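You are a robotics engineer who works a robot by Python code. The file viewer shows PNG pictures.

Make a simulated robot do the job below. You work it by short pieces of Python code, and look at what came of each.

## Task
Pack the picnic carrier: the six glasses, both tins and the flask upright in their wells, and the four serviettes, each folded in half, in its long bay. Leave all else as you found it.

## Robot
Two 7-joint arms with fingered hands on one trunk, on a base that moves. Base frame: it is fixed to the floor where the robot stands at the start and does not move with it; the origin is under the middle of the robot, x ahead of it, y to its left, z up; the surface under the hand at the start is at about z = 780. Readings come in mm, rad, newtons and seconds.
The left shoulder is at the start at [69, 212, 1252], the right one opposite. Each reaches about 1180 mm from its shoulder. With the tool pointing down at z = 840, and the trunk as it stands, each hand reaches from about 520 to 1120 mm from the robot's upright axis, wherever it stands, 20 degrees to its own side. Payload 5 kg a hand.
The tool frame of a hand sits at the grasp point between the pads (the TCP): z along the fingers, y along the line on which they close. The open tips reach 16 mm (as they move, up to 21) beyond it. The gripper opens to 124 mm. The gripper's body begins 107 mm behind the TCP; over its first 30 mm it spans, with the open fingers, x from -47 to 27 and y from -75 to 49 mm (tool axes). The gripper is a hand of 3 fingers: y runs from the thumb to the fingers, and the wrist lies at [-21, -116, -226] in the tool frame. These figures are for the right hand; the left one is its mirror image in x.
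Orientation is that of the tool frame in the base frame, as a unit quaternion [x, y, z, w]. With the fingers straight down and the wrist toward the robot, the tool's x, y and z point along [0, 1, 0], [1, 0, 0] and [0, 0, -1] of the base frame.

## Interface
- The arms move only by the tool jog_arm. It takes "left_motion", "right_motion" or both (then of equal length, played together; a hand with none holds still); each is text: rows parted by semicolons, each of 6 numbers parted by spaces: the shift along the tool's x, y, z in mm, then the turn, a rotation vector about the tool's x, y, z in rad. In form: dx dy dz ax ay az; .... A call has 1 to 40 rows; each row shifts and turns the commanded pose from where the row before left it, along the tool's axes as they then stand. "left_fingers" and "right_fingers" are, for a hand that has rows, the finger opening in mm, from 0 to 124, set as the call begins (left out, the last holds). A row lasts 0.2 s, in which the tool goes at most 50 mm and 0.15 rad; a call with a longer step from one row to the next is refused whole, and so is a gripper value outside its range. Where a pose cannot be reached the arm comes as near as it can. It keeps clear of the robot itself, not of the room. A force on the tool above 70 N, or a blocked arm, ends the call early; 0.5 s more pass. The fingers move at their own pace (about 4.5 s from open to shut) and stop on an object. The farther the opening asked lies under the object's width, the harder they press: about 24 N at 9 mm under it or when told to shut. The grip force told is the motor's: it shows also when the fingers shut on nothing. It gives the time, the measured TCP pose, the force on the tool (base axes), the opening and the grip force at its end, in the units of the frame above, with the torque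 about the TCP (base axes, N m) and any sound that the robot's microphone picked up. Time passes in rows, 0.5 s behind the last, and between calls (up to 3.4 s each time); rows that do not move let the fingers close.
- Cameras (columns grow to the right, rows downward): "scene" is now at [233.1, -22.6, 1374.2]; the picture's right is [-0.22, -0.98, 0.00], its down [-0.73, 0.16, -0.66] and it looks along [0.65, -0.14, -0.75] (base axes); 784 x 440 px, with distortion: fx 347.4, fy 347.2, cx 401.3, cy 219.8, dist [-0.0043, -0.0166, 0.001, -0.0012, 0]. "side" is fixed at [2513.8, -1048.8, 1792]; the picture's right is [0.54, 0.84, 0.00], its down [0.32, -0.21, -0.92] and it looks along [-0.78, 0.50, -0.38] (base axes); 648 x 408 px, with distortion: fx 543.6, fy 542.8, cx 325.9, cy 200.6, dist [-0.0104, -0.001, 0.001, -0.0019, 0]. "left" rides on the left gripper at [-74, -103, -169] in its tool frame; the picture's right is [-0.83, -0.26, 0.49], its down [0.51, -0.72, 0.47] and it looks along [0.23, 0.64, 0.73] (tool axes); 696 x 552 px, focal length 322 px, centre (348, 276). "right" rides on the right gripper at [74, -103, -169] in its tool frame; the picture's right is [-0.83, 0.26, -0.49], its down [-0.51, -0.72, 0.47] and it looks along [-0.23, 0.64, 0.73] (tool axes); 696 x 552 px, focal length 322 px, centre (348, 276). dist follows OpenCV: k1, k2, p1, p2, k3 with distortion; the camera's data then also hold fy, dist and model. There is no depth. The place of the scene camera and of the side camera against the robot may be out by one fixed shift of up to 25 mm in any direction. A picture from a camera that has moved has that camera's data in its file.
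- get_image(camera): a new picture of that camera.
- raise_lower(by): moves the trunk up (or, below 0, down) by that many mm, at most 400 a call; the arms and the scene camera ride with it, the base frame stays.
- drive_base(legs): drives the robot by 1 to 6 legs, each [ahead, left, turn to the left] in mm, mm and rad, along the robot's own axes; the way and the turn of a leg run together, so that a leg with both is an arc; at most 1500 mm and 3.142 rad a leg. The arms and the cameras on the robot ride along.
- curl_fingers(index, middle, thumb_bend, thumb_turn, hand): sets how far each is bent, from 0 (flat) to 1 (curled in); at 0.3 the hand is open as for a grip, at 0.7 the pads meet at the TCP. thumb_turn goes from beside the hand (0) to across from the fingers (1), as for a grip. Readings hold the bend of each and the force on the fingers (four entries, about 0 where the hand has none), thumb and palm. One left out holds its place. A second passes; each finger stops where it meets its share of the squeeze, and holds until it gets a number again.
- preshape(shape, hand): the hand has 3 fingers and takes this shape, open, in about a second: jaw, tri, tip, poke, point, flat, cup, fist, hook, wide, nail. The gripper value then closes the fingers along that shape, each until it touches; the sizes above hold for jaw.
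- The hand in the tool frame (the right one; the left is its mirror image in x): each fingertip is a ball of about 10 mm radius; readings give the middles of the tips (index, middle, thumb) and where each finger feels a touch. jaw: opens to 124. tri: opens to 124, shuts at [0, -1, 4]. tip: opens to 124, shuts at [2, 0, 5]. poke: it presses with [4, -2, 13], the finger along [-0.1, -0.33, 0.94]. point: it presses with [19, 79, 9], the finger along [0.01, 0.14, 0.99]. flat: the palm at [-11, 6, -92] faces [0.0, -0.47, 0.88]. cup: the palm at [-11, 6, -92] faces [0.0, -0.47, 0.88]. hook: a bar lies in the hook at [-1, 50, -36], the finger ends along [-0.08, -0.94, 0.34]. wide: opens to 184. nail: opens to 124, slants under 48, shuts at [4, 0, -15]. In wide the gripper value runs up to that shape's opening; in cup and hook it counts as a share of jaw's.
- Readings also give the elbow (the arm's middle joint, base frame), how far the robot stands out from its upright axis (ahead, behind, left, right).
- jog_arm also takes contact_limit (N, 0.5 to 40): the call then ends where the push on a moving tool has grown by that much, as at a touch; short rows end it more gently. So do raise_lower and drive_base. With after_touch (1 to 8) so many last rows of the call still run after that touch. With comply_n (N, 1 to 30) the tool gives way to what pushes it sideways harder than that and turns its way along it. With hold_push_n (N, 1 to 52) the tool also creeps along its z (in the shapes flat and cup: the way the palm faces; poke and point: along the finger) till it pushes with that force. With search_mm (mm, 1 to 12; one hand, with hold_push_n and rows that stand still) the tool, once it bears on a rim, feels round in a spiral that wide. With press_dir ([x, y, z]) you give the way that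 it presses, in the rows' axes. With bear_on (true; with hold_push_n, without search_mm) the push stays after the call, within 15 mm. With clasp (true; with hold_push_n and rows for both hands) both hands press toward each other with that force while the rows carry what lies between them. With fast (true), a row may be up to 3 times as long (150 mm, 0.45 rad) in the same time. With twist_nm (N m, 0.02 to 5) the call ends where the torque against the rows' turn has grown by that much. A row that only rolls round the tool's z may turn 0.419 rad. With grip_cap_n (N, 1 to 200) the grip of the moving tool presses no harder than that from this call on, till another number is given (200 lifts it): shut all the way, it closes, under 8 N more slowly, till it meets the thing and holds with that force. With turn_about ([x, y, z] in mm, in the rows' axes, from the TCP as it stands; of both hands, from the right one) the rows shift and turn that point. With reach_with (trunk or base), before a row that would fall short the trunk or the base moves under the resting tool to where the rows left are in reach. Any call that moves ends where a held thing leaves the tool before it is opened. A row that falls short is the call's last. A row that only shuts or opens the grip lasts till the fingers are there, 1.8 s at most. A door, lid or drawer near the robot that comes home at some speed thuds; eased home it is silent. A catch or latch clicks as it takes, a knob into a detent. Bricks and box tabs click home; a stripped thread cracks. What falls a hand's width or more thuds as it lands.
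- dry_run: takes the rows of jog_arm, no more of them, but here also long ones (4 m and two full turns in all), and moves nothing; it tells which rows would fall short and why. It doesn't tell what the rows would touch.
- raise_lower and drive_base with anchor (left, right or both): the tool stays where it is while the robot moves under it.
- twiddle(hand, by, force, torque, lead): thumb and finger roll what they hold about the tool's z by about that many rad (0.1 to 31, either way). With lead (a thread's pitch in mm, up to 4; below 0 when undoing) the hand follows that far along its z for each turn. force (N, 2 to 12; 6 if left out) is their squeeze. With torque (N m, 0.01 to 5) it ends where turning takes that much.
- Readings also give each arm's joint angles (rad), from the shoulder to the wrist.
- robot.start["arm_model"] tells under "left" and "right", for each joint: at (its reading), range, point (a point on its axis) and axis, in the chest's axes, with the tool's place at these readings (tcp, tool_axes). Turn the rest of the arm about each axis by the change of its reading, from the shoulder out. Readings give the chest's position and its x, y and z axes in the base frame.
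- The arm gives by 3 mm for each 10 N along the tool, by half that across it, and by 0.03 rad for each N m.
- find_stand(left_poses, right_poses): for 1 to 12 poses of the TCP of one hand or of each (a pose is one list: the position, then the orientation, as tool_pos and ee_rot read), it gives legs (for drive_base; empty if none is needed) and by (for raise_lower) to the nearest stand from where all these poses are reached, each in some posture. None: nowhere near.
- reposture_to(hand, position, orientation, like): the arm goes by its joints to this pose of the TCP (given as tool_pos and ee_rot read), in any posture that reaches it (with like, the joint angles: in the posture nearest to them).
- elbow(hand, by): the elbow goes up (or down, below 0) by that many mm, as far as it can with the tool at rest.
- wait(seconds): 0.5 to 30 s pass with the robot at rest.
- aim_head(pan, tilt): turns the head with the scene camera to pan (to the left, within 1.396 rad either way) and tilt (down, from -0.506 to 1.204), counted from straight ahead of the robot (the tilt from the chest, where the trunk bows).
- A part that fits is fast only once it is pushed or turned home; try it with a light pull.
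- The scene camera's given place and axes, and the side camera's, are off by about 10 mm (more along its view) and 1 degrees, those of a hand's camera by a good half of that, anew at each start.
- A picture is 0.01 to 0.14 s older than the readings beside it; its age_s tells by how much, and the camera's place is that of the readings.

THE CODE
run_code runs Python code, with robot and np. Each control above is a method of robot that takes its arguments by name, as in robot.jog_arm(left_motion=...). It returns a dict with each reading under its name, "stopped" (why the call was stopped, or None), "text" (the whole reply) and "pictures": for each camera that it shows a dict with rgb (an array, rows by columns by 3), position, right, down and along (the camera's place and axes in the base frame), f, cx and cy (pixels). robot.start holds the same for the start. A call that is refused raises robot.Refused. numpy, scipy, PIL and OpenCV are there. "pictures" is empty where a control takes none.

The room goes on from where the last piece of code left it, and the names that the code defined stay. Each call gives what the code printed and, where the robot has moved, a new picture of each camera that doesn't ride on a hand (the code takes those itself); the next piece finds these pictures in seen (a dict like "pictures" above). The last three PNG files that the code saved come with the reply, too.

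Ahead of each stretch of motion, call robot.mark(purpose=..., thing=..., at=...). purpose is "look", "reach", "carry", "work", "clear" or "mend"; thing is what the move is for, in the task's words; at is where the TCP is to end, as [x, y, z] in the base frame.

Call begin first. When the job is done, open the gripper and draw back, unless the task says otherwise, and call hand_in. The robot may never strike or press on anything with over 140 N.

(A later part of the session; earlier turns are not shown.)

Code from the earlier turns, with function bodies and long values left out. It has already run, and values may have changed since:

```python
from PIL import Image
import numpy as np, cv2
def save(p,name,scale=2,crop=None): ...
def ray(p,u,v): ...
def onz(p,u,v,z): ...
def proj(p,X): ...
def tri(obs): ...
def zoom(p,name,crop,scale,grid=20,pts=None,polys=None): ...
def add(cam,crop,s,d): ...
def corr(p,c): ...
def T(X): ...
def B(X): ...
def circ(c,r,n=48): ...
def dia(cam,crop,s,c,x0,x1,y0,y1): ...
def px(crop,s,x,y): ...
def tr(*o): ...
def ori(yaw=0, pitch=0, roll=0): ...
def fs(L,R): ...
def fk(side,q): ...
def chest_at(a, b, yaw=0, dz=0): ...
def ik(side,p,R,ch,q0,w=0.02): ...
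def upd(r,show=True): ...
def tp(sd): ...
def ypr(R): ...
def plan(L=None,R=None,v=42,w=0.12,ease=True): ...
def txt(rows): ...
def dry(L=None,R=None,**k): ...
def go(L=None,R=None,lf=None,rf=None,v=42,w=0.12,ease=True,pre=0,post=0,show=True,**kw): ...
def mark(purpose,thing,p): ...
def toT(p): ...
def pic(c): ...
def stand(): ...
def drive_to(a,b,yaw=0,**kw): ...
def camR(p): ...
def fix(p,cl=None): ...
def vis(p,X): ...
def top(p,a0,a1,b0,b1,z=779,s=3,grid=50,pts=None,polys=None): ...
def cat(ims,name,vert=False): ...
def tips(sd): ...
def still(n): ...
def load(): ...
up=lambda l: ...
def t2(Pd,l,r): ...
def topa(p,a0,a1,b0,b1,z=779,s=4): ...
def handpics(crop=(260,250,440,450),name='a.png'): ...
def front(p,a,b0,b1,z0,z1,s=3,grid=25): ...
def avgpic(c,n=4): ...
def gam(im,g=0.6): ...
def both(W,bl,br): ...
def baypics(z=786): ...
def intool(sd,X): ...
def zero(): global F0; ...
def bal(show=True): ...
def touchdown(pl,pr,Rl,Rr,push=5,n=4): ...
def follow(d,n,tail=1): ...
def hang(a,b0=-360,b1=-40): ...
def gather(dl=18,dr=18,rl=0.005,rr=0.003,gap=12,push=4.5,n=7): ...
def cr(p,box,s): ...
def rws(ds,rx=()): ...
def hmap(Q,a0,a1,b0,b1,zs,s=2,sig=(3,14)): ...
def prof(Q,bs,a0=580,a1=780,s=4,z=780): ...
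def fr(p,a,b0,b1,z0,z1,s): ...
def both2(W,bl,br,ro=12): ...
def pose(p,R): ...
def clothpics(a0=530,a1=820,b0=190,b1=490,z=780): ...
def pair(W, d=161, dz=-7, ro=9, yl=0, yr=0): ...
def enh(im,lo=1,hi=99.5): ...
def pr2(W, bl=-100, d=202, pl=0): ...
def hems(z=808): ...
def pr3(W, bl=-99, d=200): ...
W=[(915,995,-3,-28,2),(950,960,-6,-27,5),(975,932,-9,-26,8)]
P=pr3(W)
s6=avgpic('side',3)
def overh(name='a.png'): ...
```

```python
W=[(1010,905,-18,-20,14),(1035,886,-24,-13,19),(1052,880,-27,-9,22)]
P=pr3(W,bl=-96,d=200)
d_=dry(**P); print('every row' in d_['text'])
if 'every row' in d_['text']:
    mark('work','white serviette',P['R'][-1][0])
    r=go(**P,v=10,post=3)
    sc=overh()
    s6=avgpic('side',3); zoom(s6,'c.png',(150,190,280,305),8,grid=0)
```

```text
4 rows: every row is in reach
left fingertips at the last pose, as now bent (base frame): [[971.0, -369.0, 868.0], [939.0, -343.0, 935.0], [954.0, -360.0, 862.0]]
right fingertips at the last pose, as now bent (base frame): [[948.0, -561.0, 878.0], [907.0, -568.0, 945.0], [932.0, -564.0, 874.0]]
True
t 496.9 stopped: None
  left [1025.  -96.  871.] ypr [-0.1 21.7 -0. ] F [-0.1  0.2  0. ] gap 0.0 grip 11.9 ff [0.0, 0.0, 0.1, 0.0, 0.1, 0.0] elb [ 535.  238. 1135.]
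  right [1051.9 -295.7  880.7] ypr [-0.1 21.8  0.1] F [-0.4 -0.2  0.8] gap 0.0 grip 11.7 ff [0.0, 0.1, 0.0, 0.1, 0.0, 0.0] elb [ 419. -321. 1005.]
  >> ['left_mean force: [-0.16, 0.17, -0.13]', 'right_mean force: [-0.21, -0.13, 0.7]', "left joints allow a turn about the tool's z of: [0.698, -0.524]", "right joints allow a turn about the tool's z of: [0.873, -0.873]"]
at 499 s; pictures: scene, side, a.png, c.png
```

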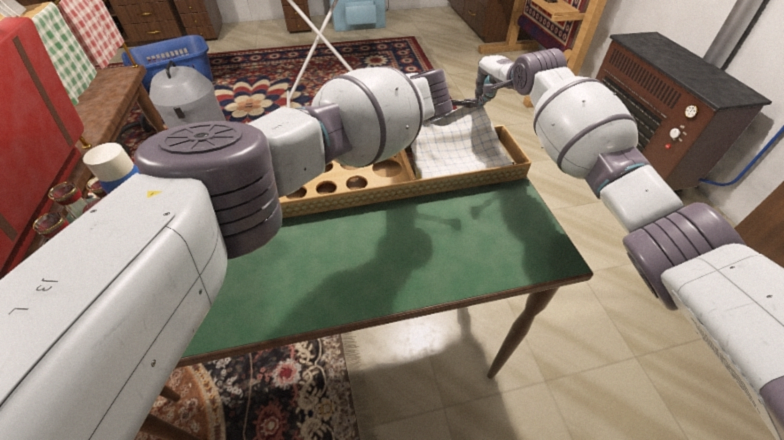

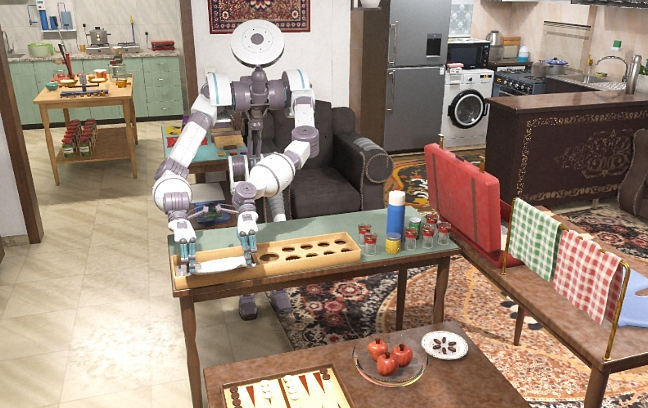

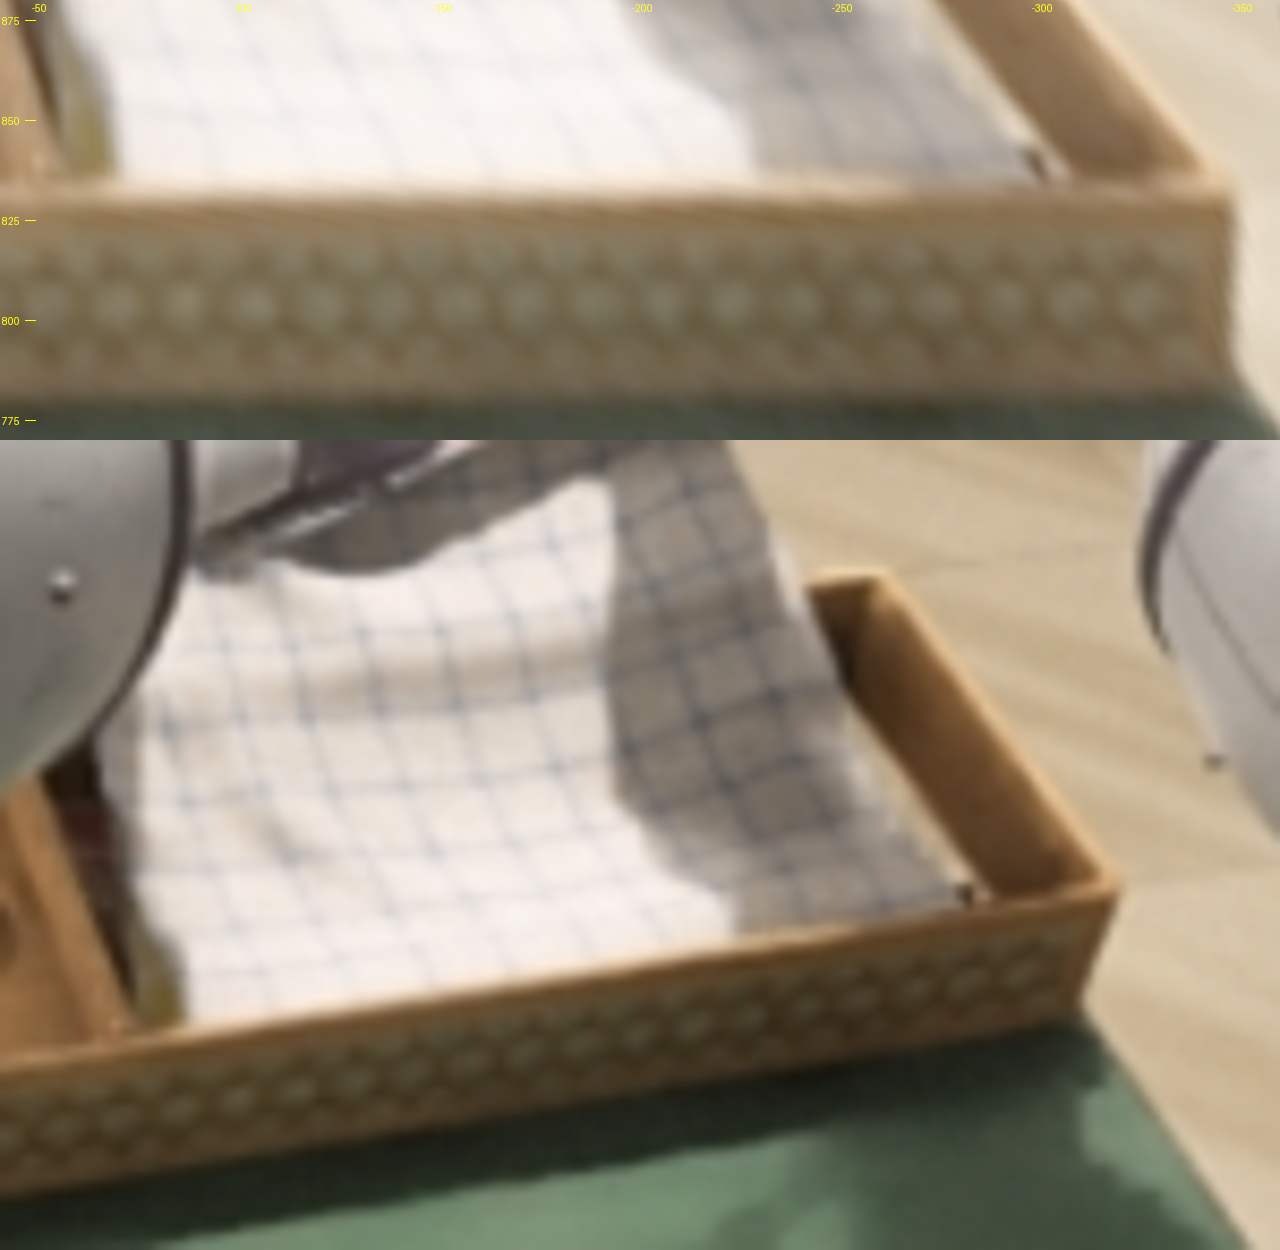

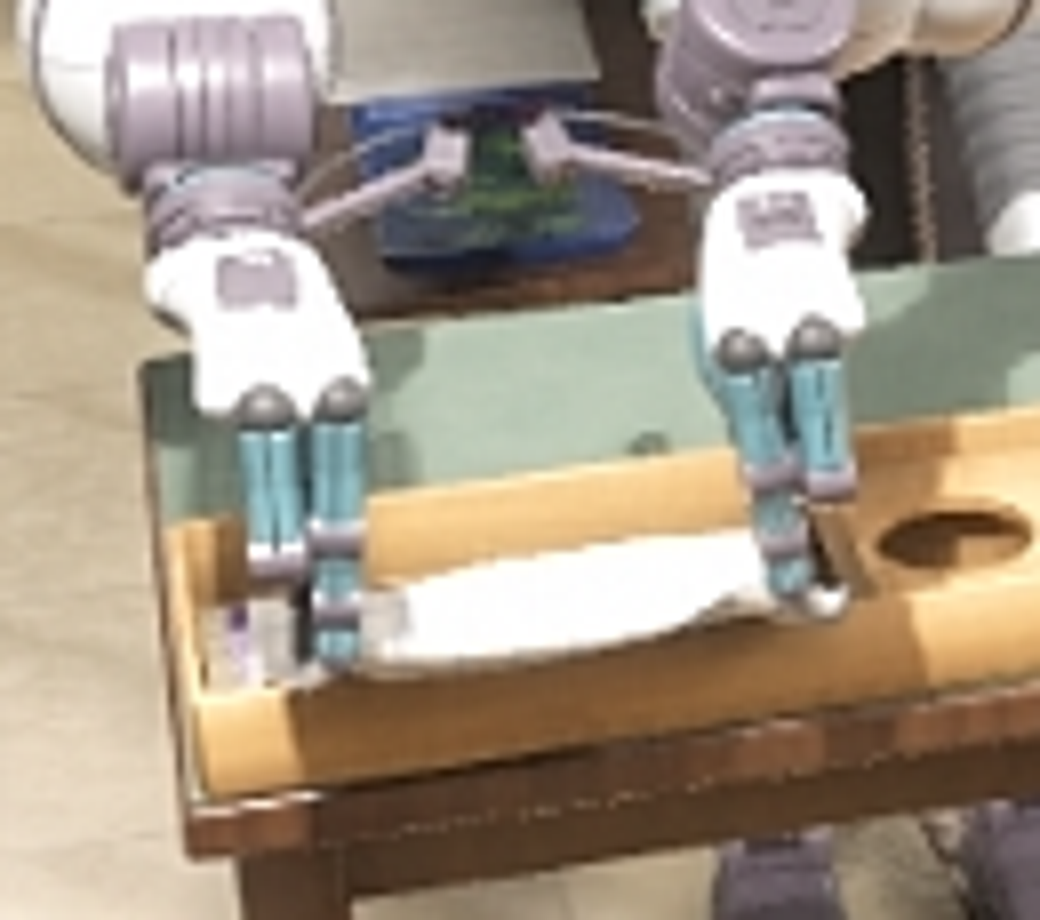

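```python
W=[(1020,903,-15,-22,16),(985,918,-5,-27,9),(945,915,6,-27,3),(905,893,16,-22,-3)]
P=pr3(W,bl=-97,d=200)
d_=dry(**P); print('every row' in d_['text'])
if 'every row' in d_['text']:
    mark('work','white serviette',P['R'][-1][0])
    r=go(**P,v=14,post=1)
    Q=hems(z=810)
```

```text
5 rows: every row is in reach
left fingertips at the last pose, as now bent (base frame): [[868.0, -342.0, 864.0], [867.0, -325.0, 942.0], [851.0, -333.0, 867.0]]
right fingertips at the last pose, as now bent (base frame): [[803.0, -523.0, 886.0], [794.0, -538.0, 963.0], [788.0, -526.0, 888.0]]
True
t 506.0 stopped: None
  left [921.3 -96.7 870.9] ypr [ 0.1 -3.1  0.2] F [-0.2  0.4 -0.3] gap 0.0 grip 12.0 ff [0.0, 0.0, 0.0, 0.0, 0.0, 0.1] elb [ 544.  270. 1146.]
  right [ 905.2 -297.3  892.2] ypr [-0.3 -2.9  0. ] F [ 0.3 -0.2  0.3] gap 0.0 grip 12.3 ff [0.0, 0.0, 0.0, 0.0, 0.0, 0.1] elb [ 376. -384. 1015.]
  >> ["left joints allow a turn about the tool's z of: [1.396, -0.698]", "right joints allow a turn about the tool's z of: [1.047, -1.396]"]
at 506 s; pictures: scene, side, a.png, b.png, c.png
```

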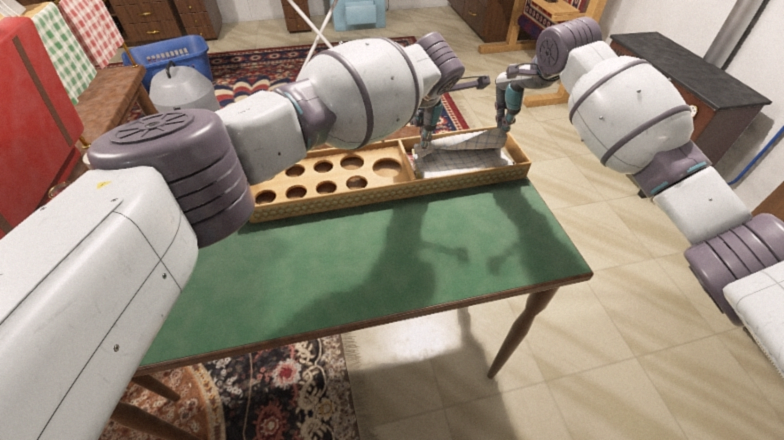

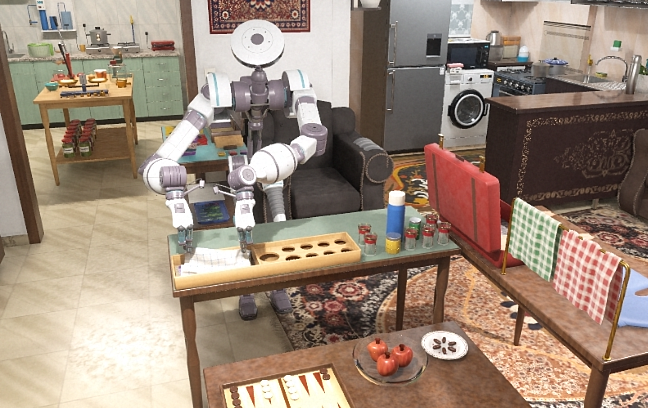

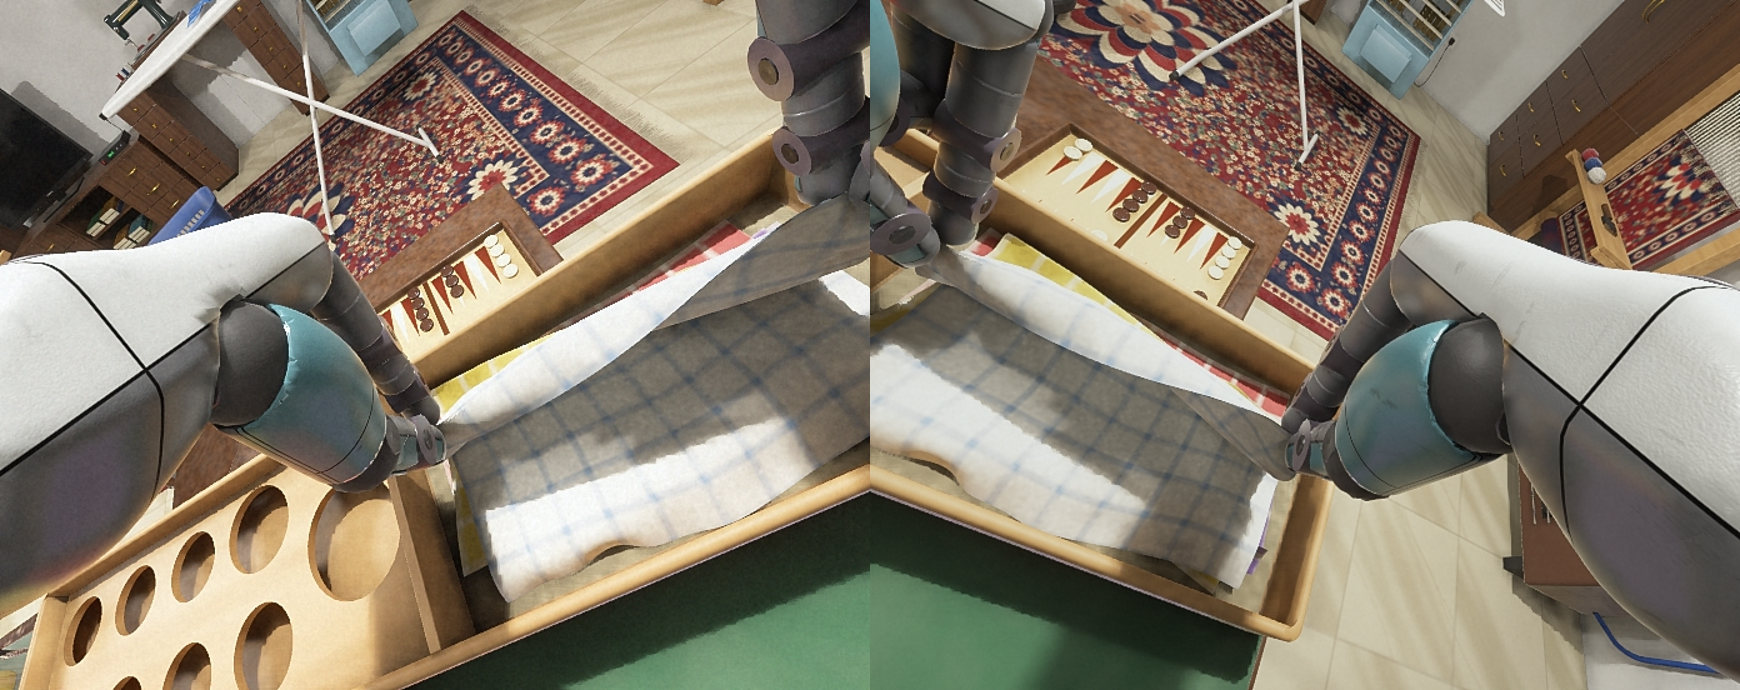

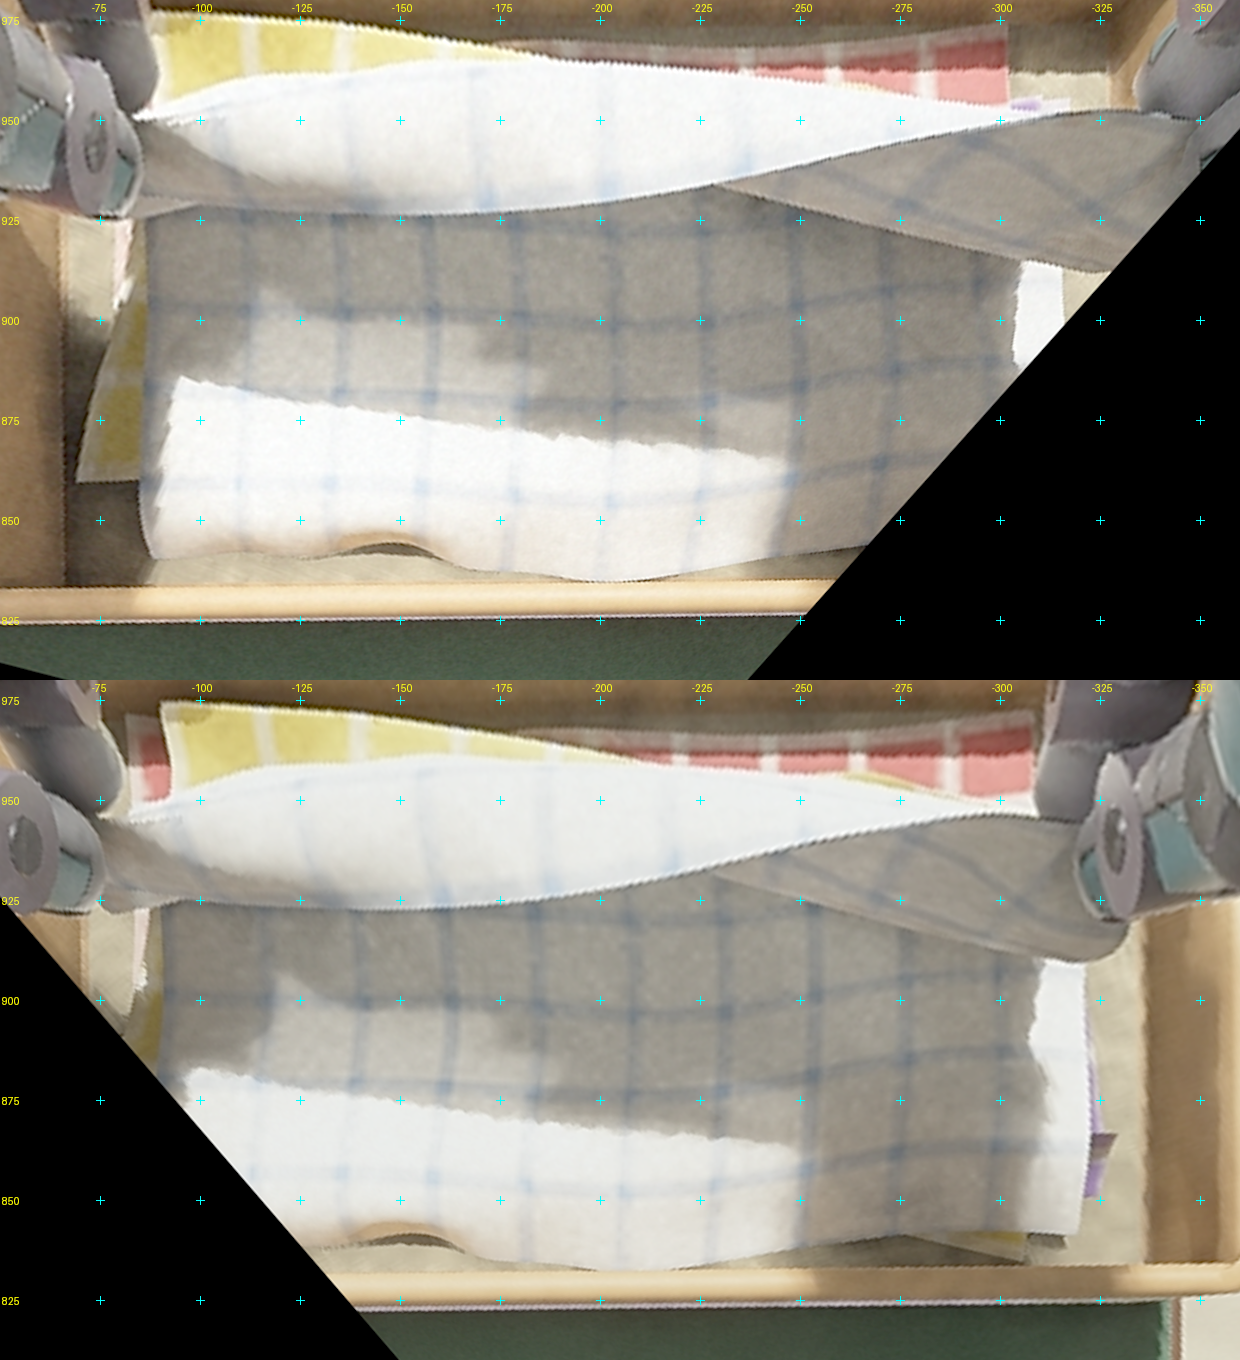

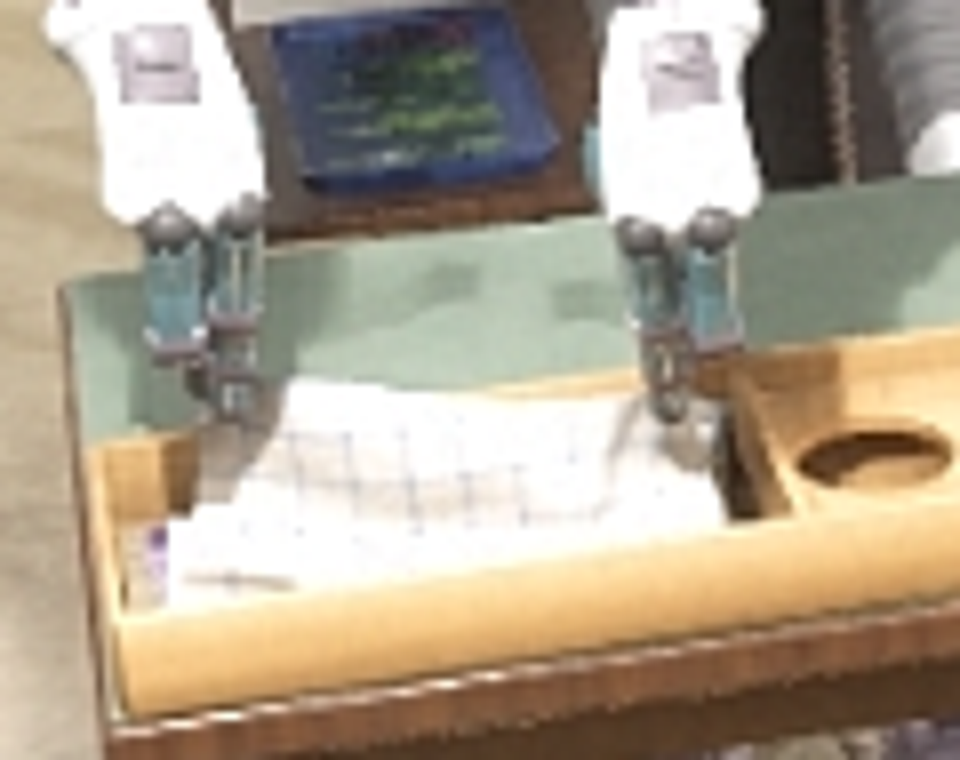

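```python
W=[(878,870,17,-17,-5),(860,853,15,-13,-7),(853,848,14,-11,-8)]
P=pr3(W,bl=-104,d=201)
d_=dry(**P); print('every row' in d_['text'])
if 'every row' in d_['text']:
    mark('work','white serviette',P['R'][-1][0])
    r=go(**P,v=10,post=1,contact_limit=5)
    Q=hems(z=812)
    print(tips('left'),tips('right'))
```

```text
3 rows: every row is in reach
left fingertips at the last pose, as now bent (base frame): [[813.0, -335.0, 829.0], [818.0, -319.0, 907.0], [797.0, -326.0, 834.0]]
right fingertips at the last pose, as now bent (base frame): [[750.0, -517.0, 841.0], [747.0, -534.0, 918.0], [736.0, -521.0, 845.0]]
True
t 509.4 stopped: None
  left [ 866.8 -104.3  836.8] ypr [ 0.  -7.8  0. ] F [0.2 0.1 0.1] gap 0.0 grip 12.1 ff [0.0, 0.1, 0.1, 0.0, 0.0, 0.0] elb [ 540.  284. 1127.]
  right [ 853.9 -304.5  847.7] ypr [ 0.3 -7.8  0.2] F [ 0.   0.  -0.2] gap 0.0 grip 11.5 ff [0.0, 0.0, 0.0, 0.0, 0.0, 0.0] elb [ 342. -404. 1001.]
  >> ["left joints allow a turn about the tool's z of: [1.571, -0.873]", "right joints allow a turn about the tool's z of: [0.873, -1.571]"]
[[ 873.74  -108.067  828.992]
 [ 872.84   -92.301  908.248]
 [ 854.827 -104.781  833.896]] [[ 860.123 -300.696  841.71 ]
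 [ 862.893 -317.153  918.801]
 [ 846.966 -308.26   843.39 ]]
at 512 s; pictures: scene, side, a.png, b.png, c.png
```

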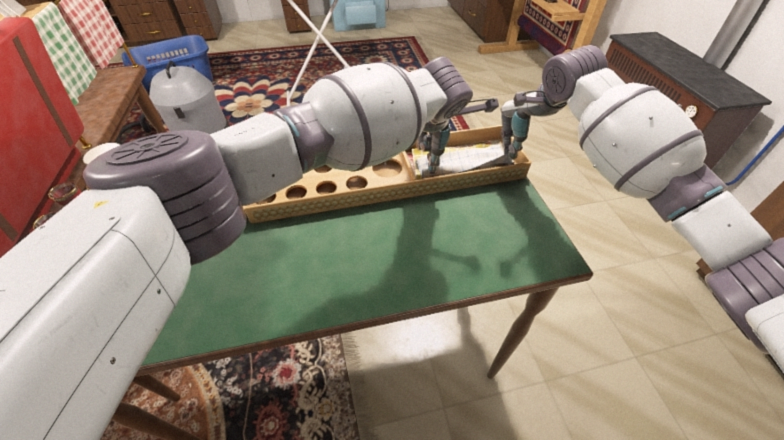

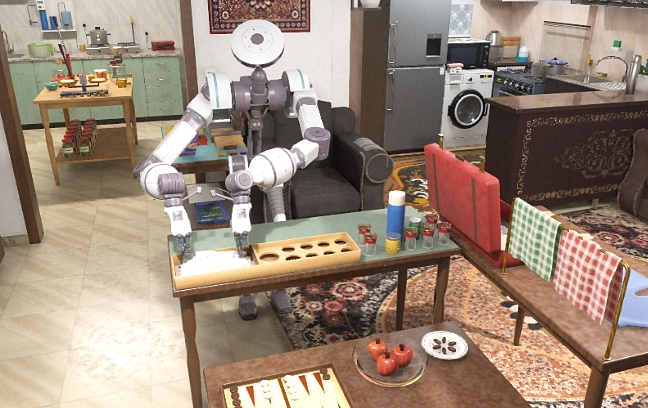

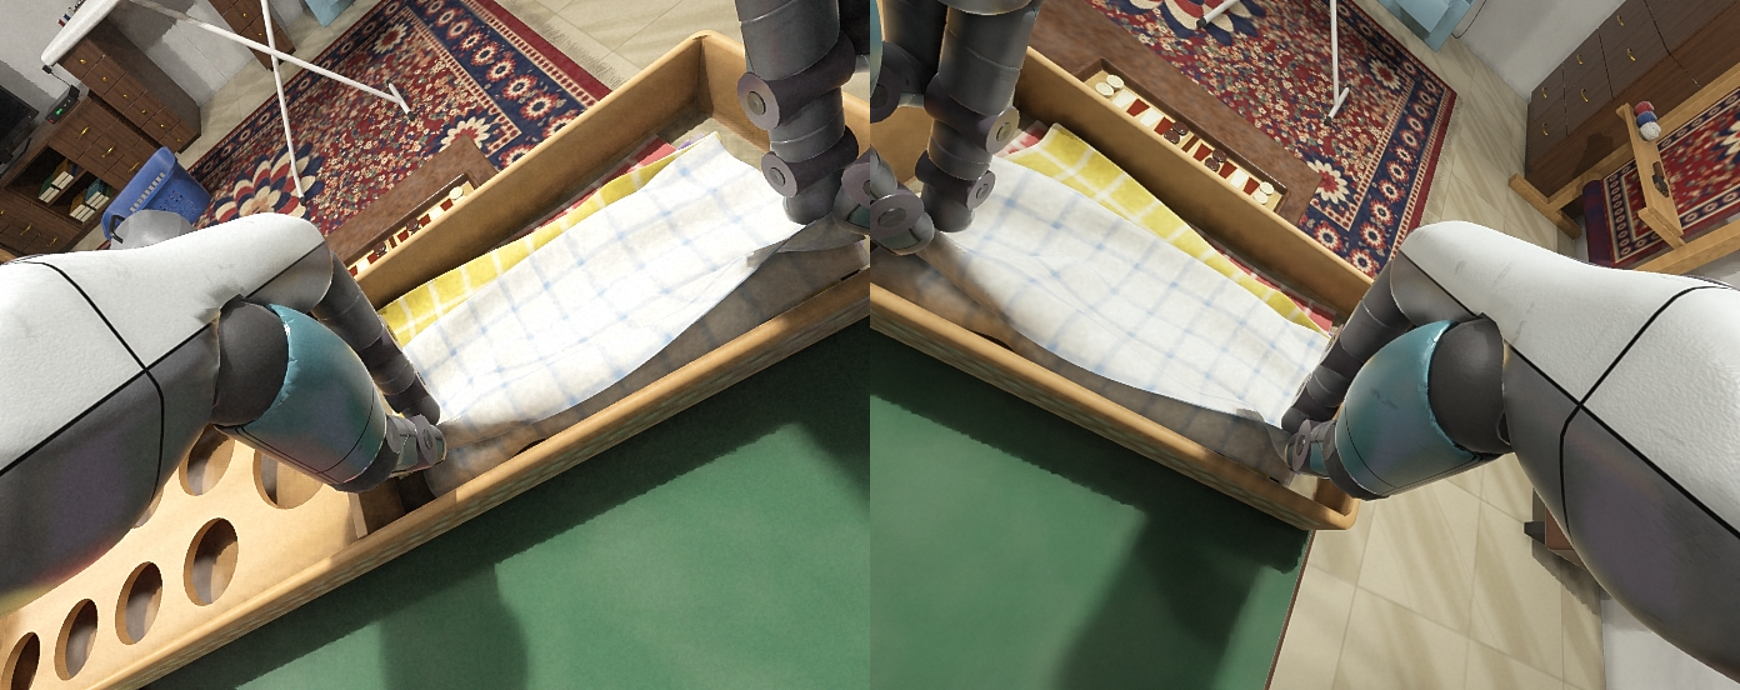

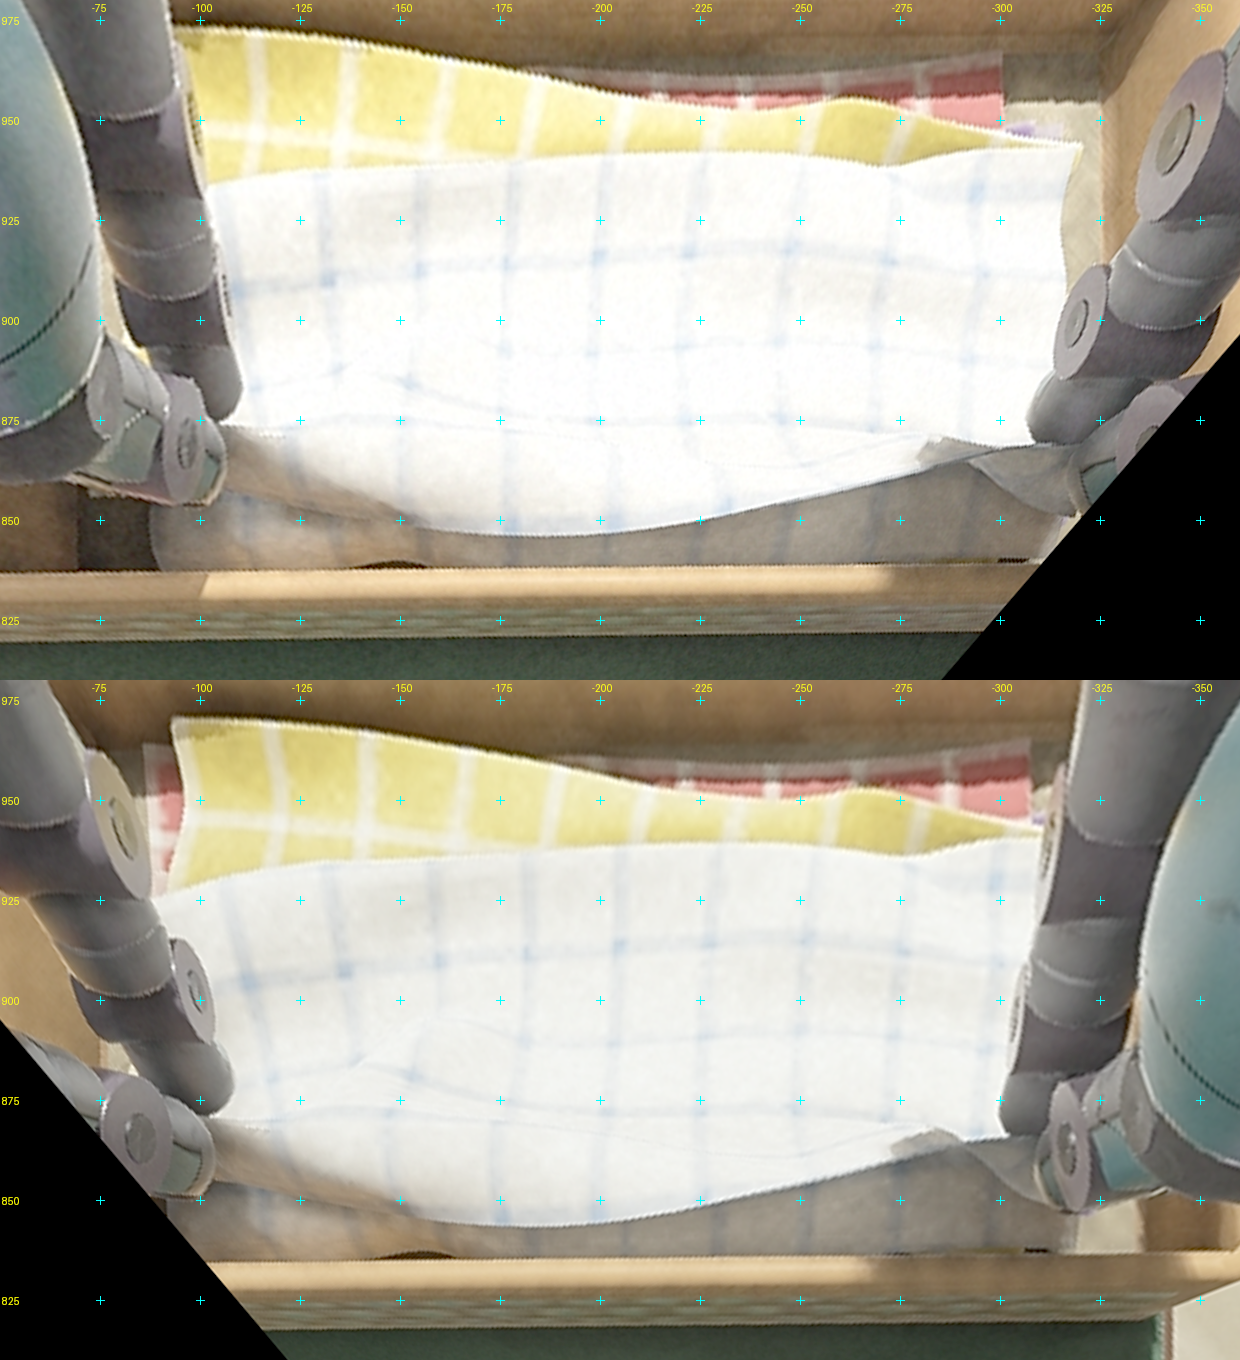

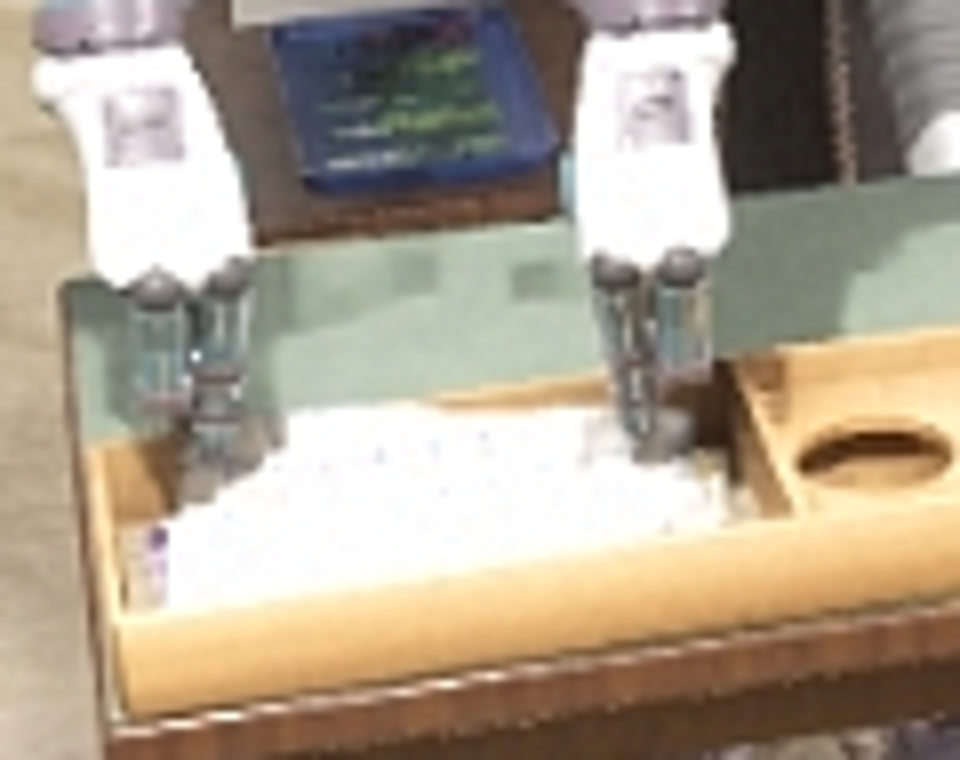

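```python
Q={c:avgpic(c,4) for c in ['left','right']}
def blue(p):
    x=p['rgb'].astype(np.float32)
    d=(x[...,2]-x[...,0])
    import cv2
    d=cv2.GaussianBlur(d,(0,0),0.8)-cv2.GaussianBlur(d,(0,0),6)
    g=np.clip(200-d*14,0,255)
    out=0.6*g[...,None]+0.4*x
    q=dict(p); q['rgb']=out.astype(np.uint8); return q
cat([top(fix(blue(Q[c])),815,970,-350,-60,z=814,s=4.5,grid=25) for c in ['left','right']],'a.png',vert=True)
cat([cr(blue(Q['left']),(300,80,696,420),3),cr(blue(Q['right']),(0,80,396,420),3)],'b.png',vert=True)
```

```text
at 513 s; pictures: a.png
```

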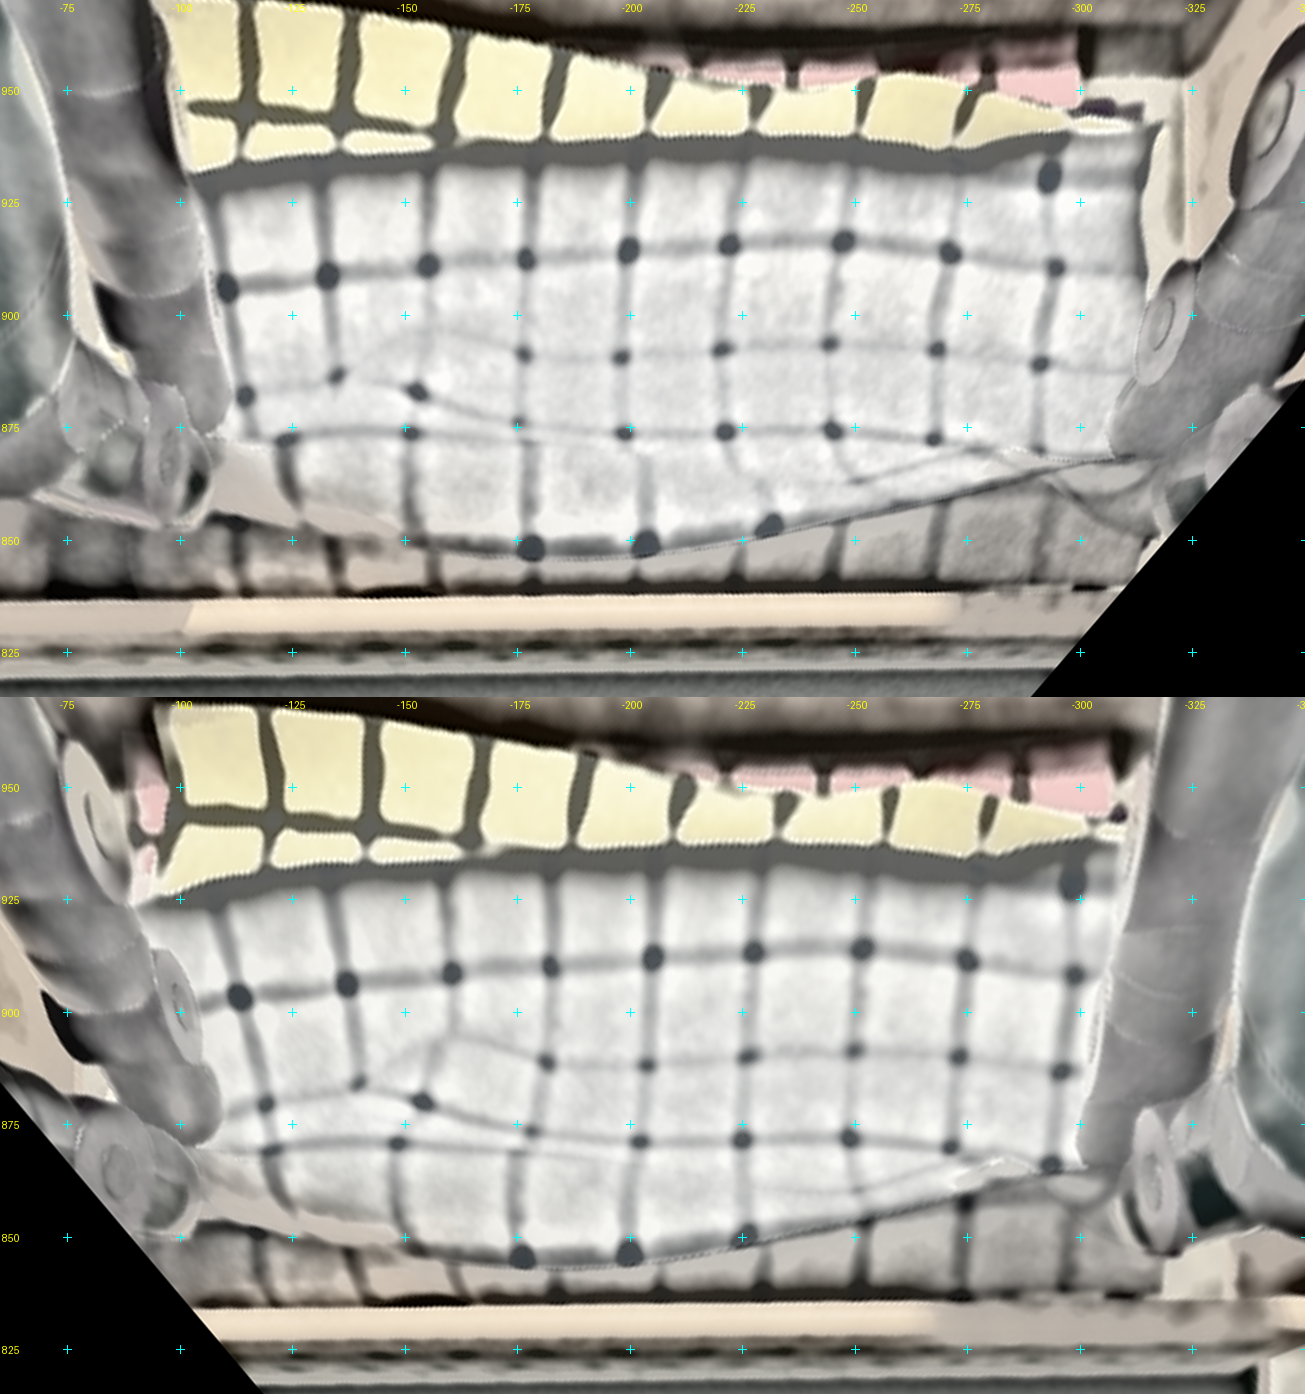

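```python
pl,Rl=tp('left'); pr,Rr=tp('right')
mark('clear','white serviette',pr+[0,0,70])
r=upd(robot.jog_arm(left_motion=still(5),right_motion=still(5),left_fingers=18,right_fingers=18))
if not r['stopped']:
    r=go(L=[(pl+[0,0,25],Rl),(pl+[3,0,75],Rl)],R=[(pr+[0,0,25],Rr),(pr+[5,0,70],Rr)],v=14,post=1)
Q=hems(z=806)
```

```text
t 514.4 stopped: None
  left [ 866.9 -104.2  836.7] ypr [ 0.  -7.8  0. ] F [0.2 0.3 0. ] gap 19.9 grip 0.1 ff [0.0, 0.0, 0.0, 0.0, 0.1, 0.0] elb [ 540.  284. 1127.]
  right [ 854.  -304.6  847.8] ypr [ 0.2 -7.9  0.1] F [ 0.2 -0.  -0.4] gap 17.2 grip 0.0 ff [0.1, 0.1, 0.1, 0.1, 0.0, 0.0] elb [ 342. -404. 1001.]
  >> ['left_mean force: [0.18, 0.02, 0.13]', 'right_mean force: [0.13, 0.01, -0.31]', "left joints allow a turn about the tool's z of: [1.571, -0.873]", "right joints allow a turn about the tool's z of: [0.873, -1.571]"]
t 516.2 stopped: None
  left [ 869.7 -103.8  911.4] ypr [ 0.  -7.8  0. ] F [0.1 0.2 0. ] gap 19.9 grip 0.0 ff [0.0, 0.0, 0.0, 0.0, 0.0, 0.0] elb [ 550.  292. 1164.]
  right [ 858.  -304.   918.1] ypr [ 0.2 -7.9  0.1] F [ 0.2  0.1 -0.2] gap 17.2 grip 0.0 ff [0.1, 0.1, 0.0, 0.0, 0.1, 0.0] elb [ 359. -408. 1026.]
  >> ["left joints allow a turn about the tool's z of: [1.571, -1.047]", "right joints allow a turn about the tool's z of: [0.873, -1.745]"]
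at 516 s; pictures: scene, side, a.png, b.png, c.png
```

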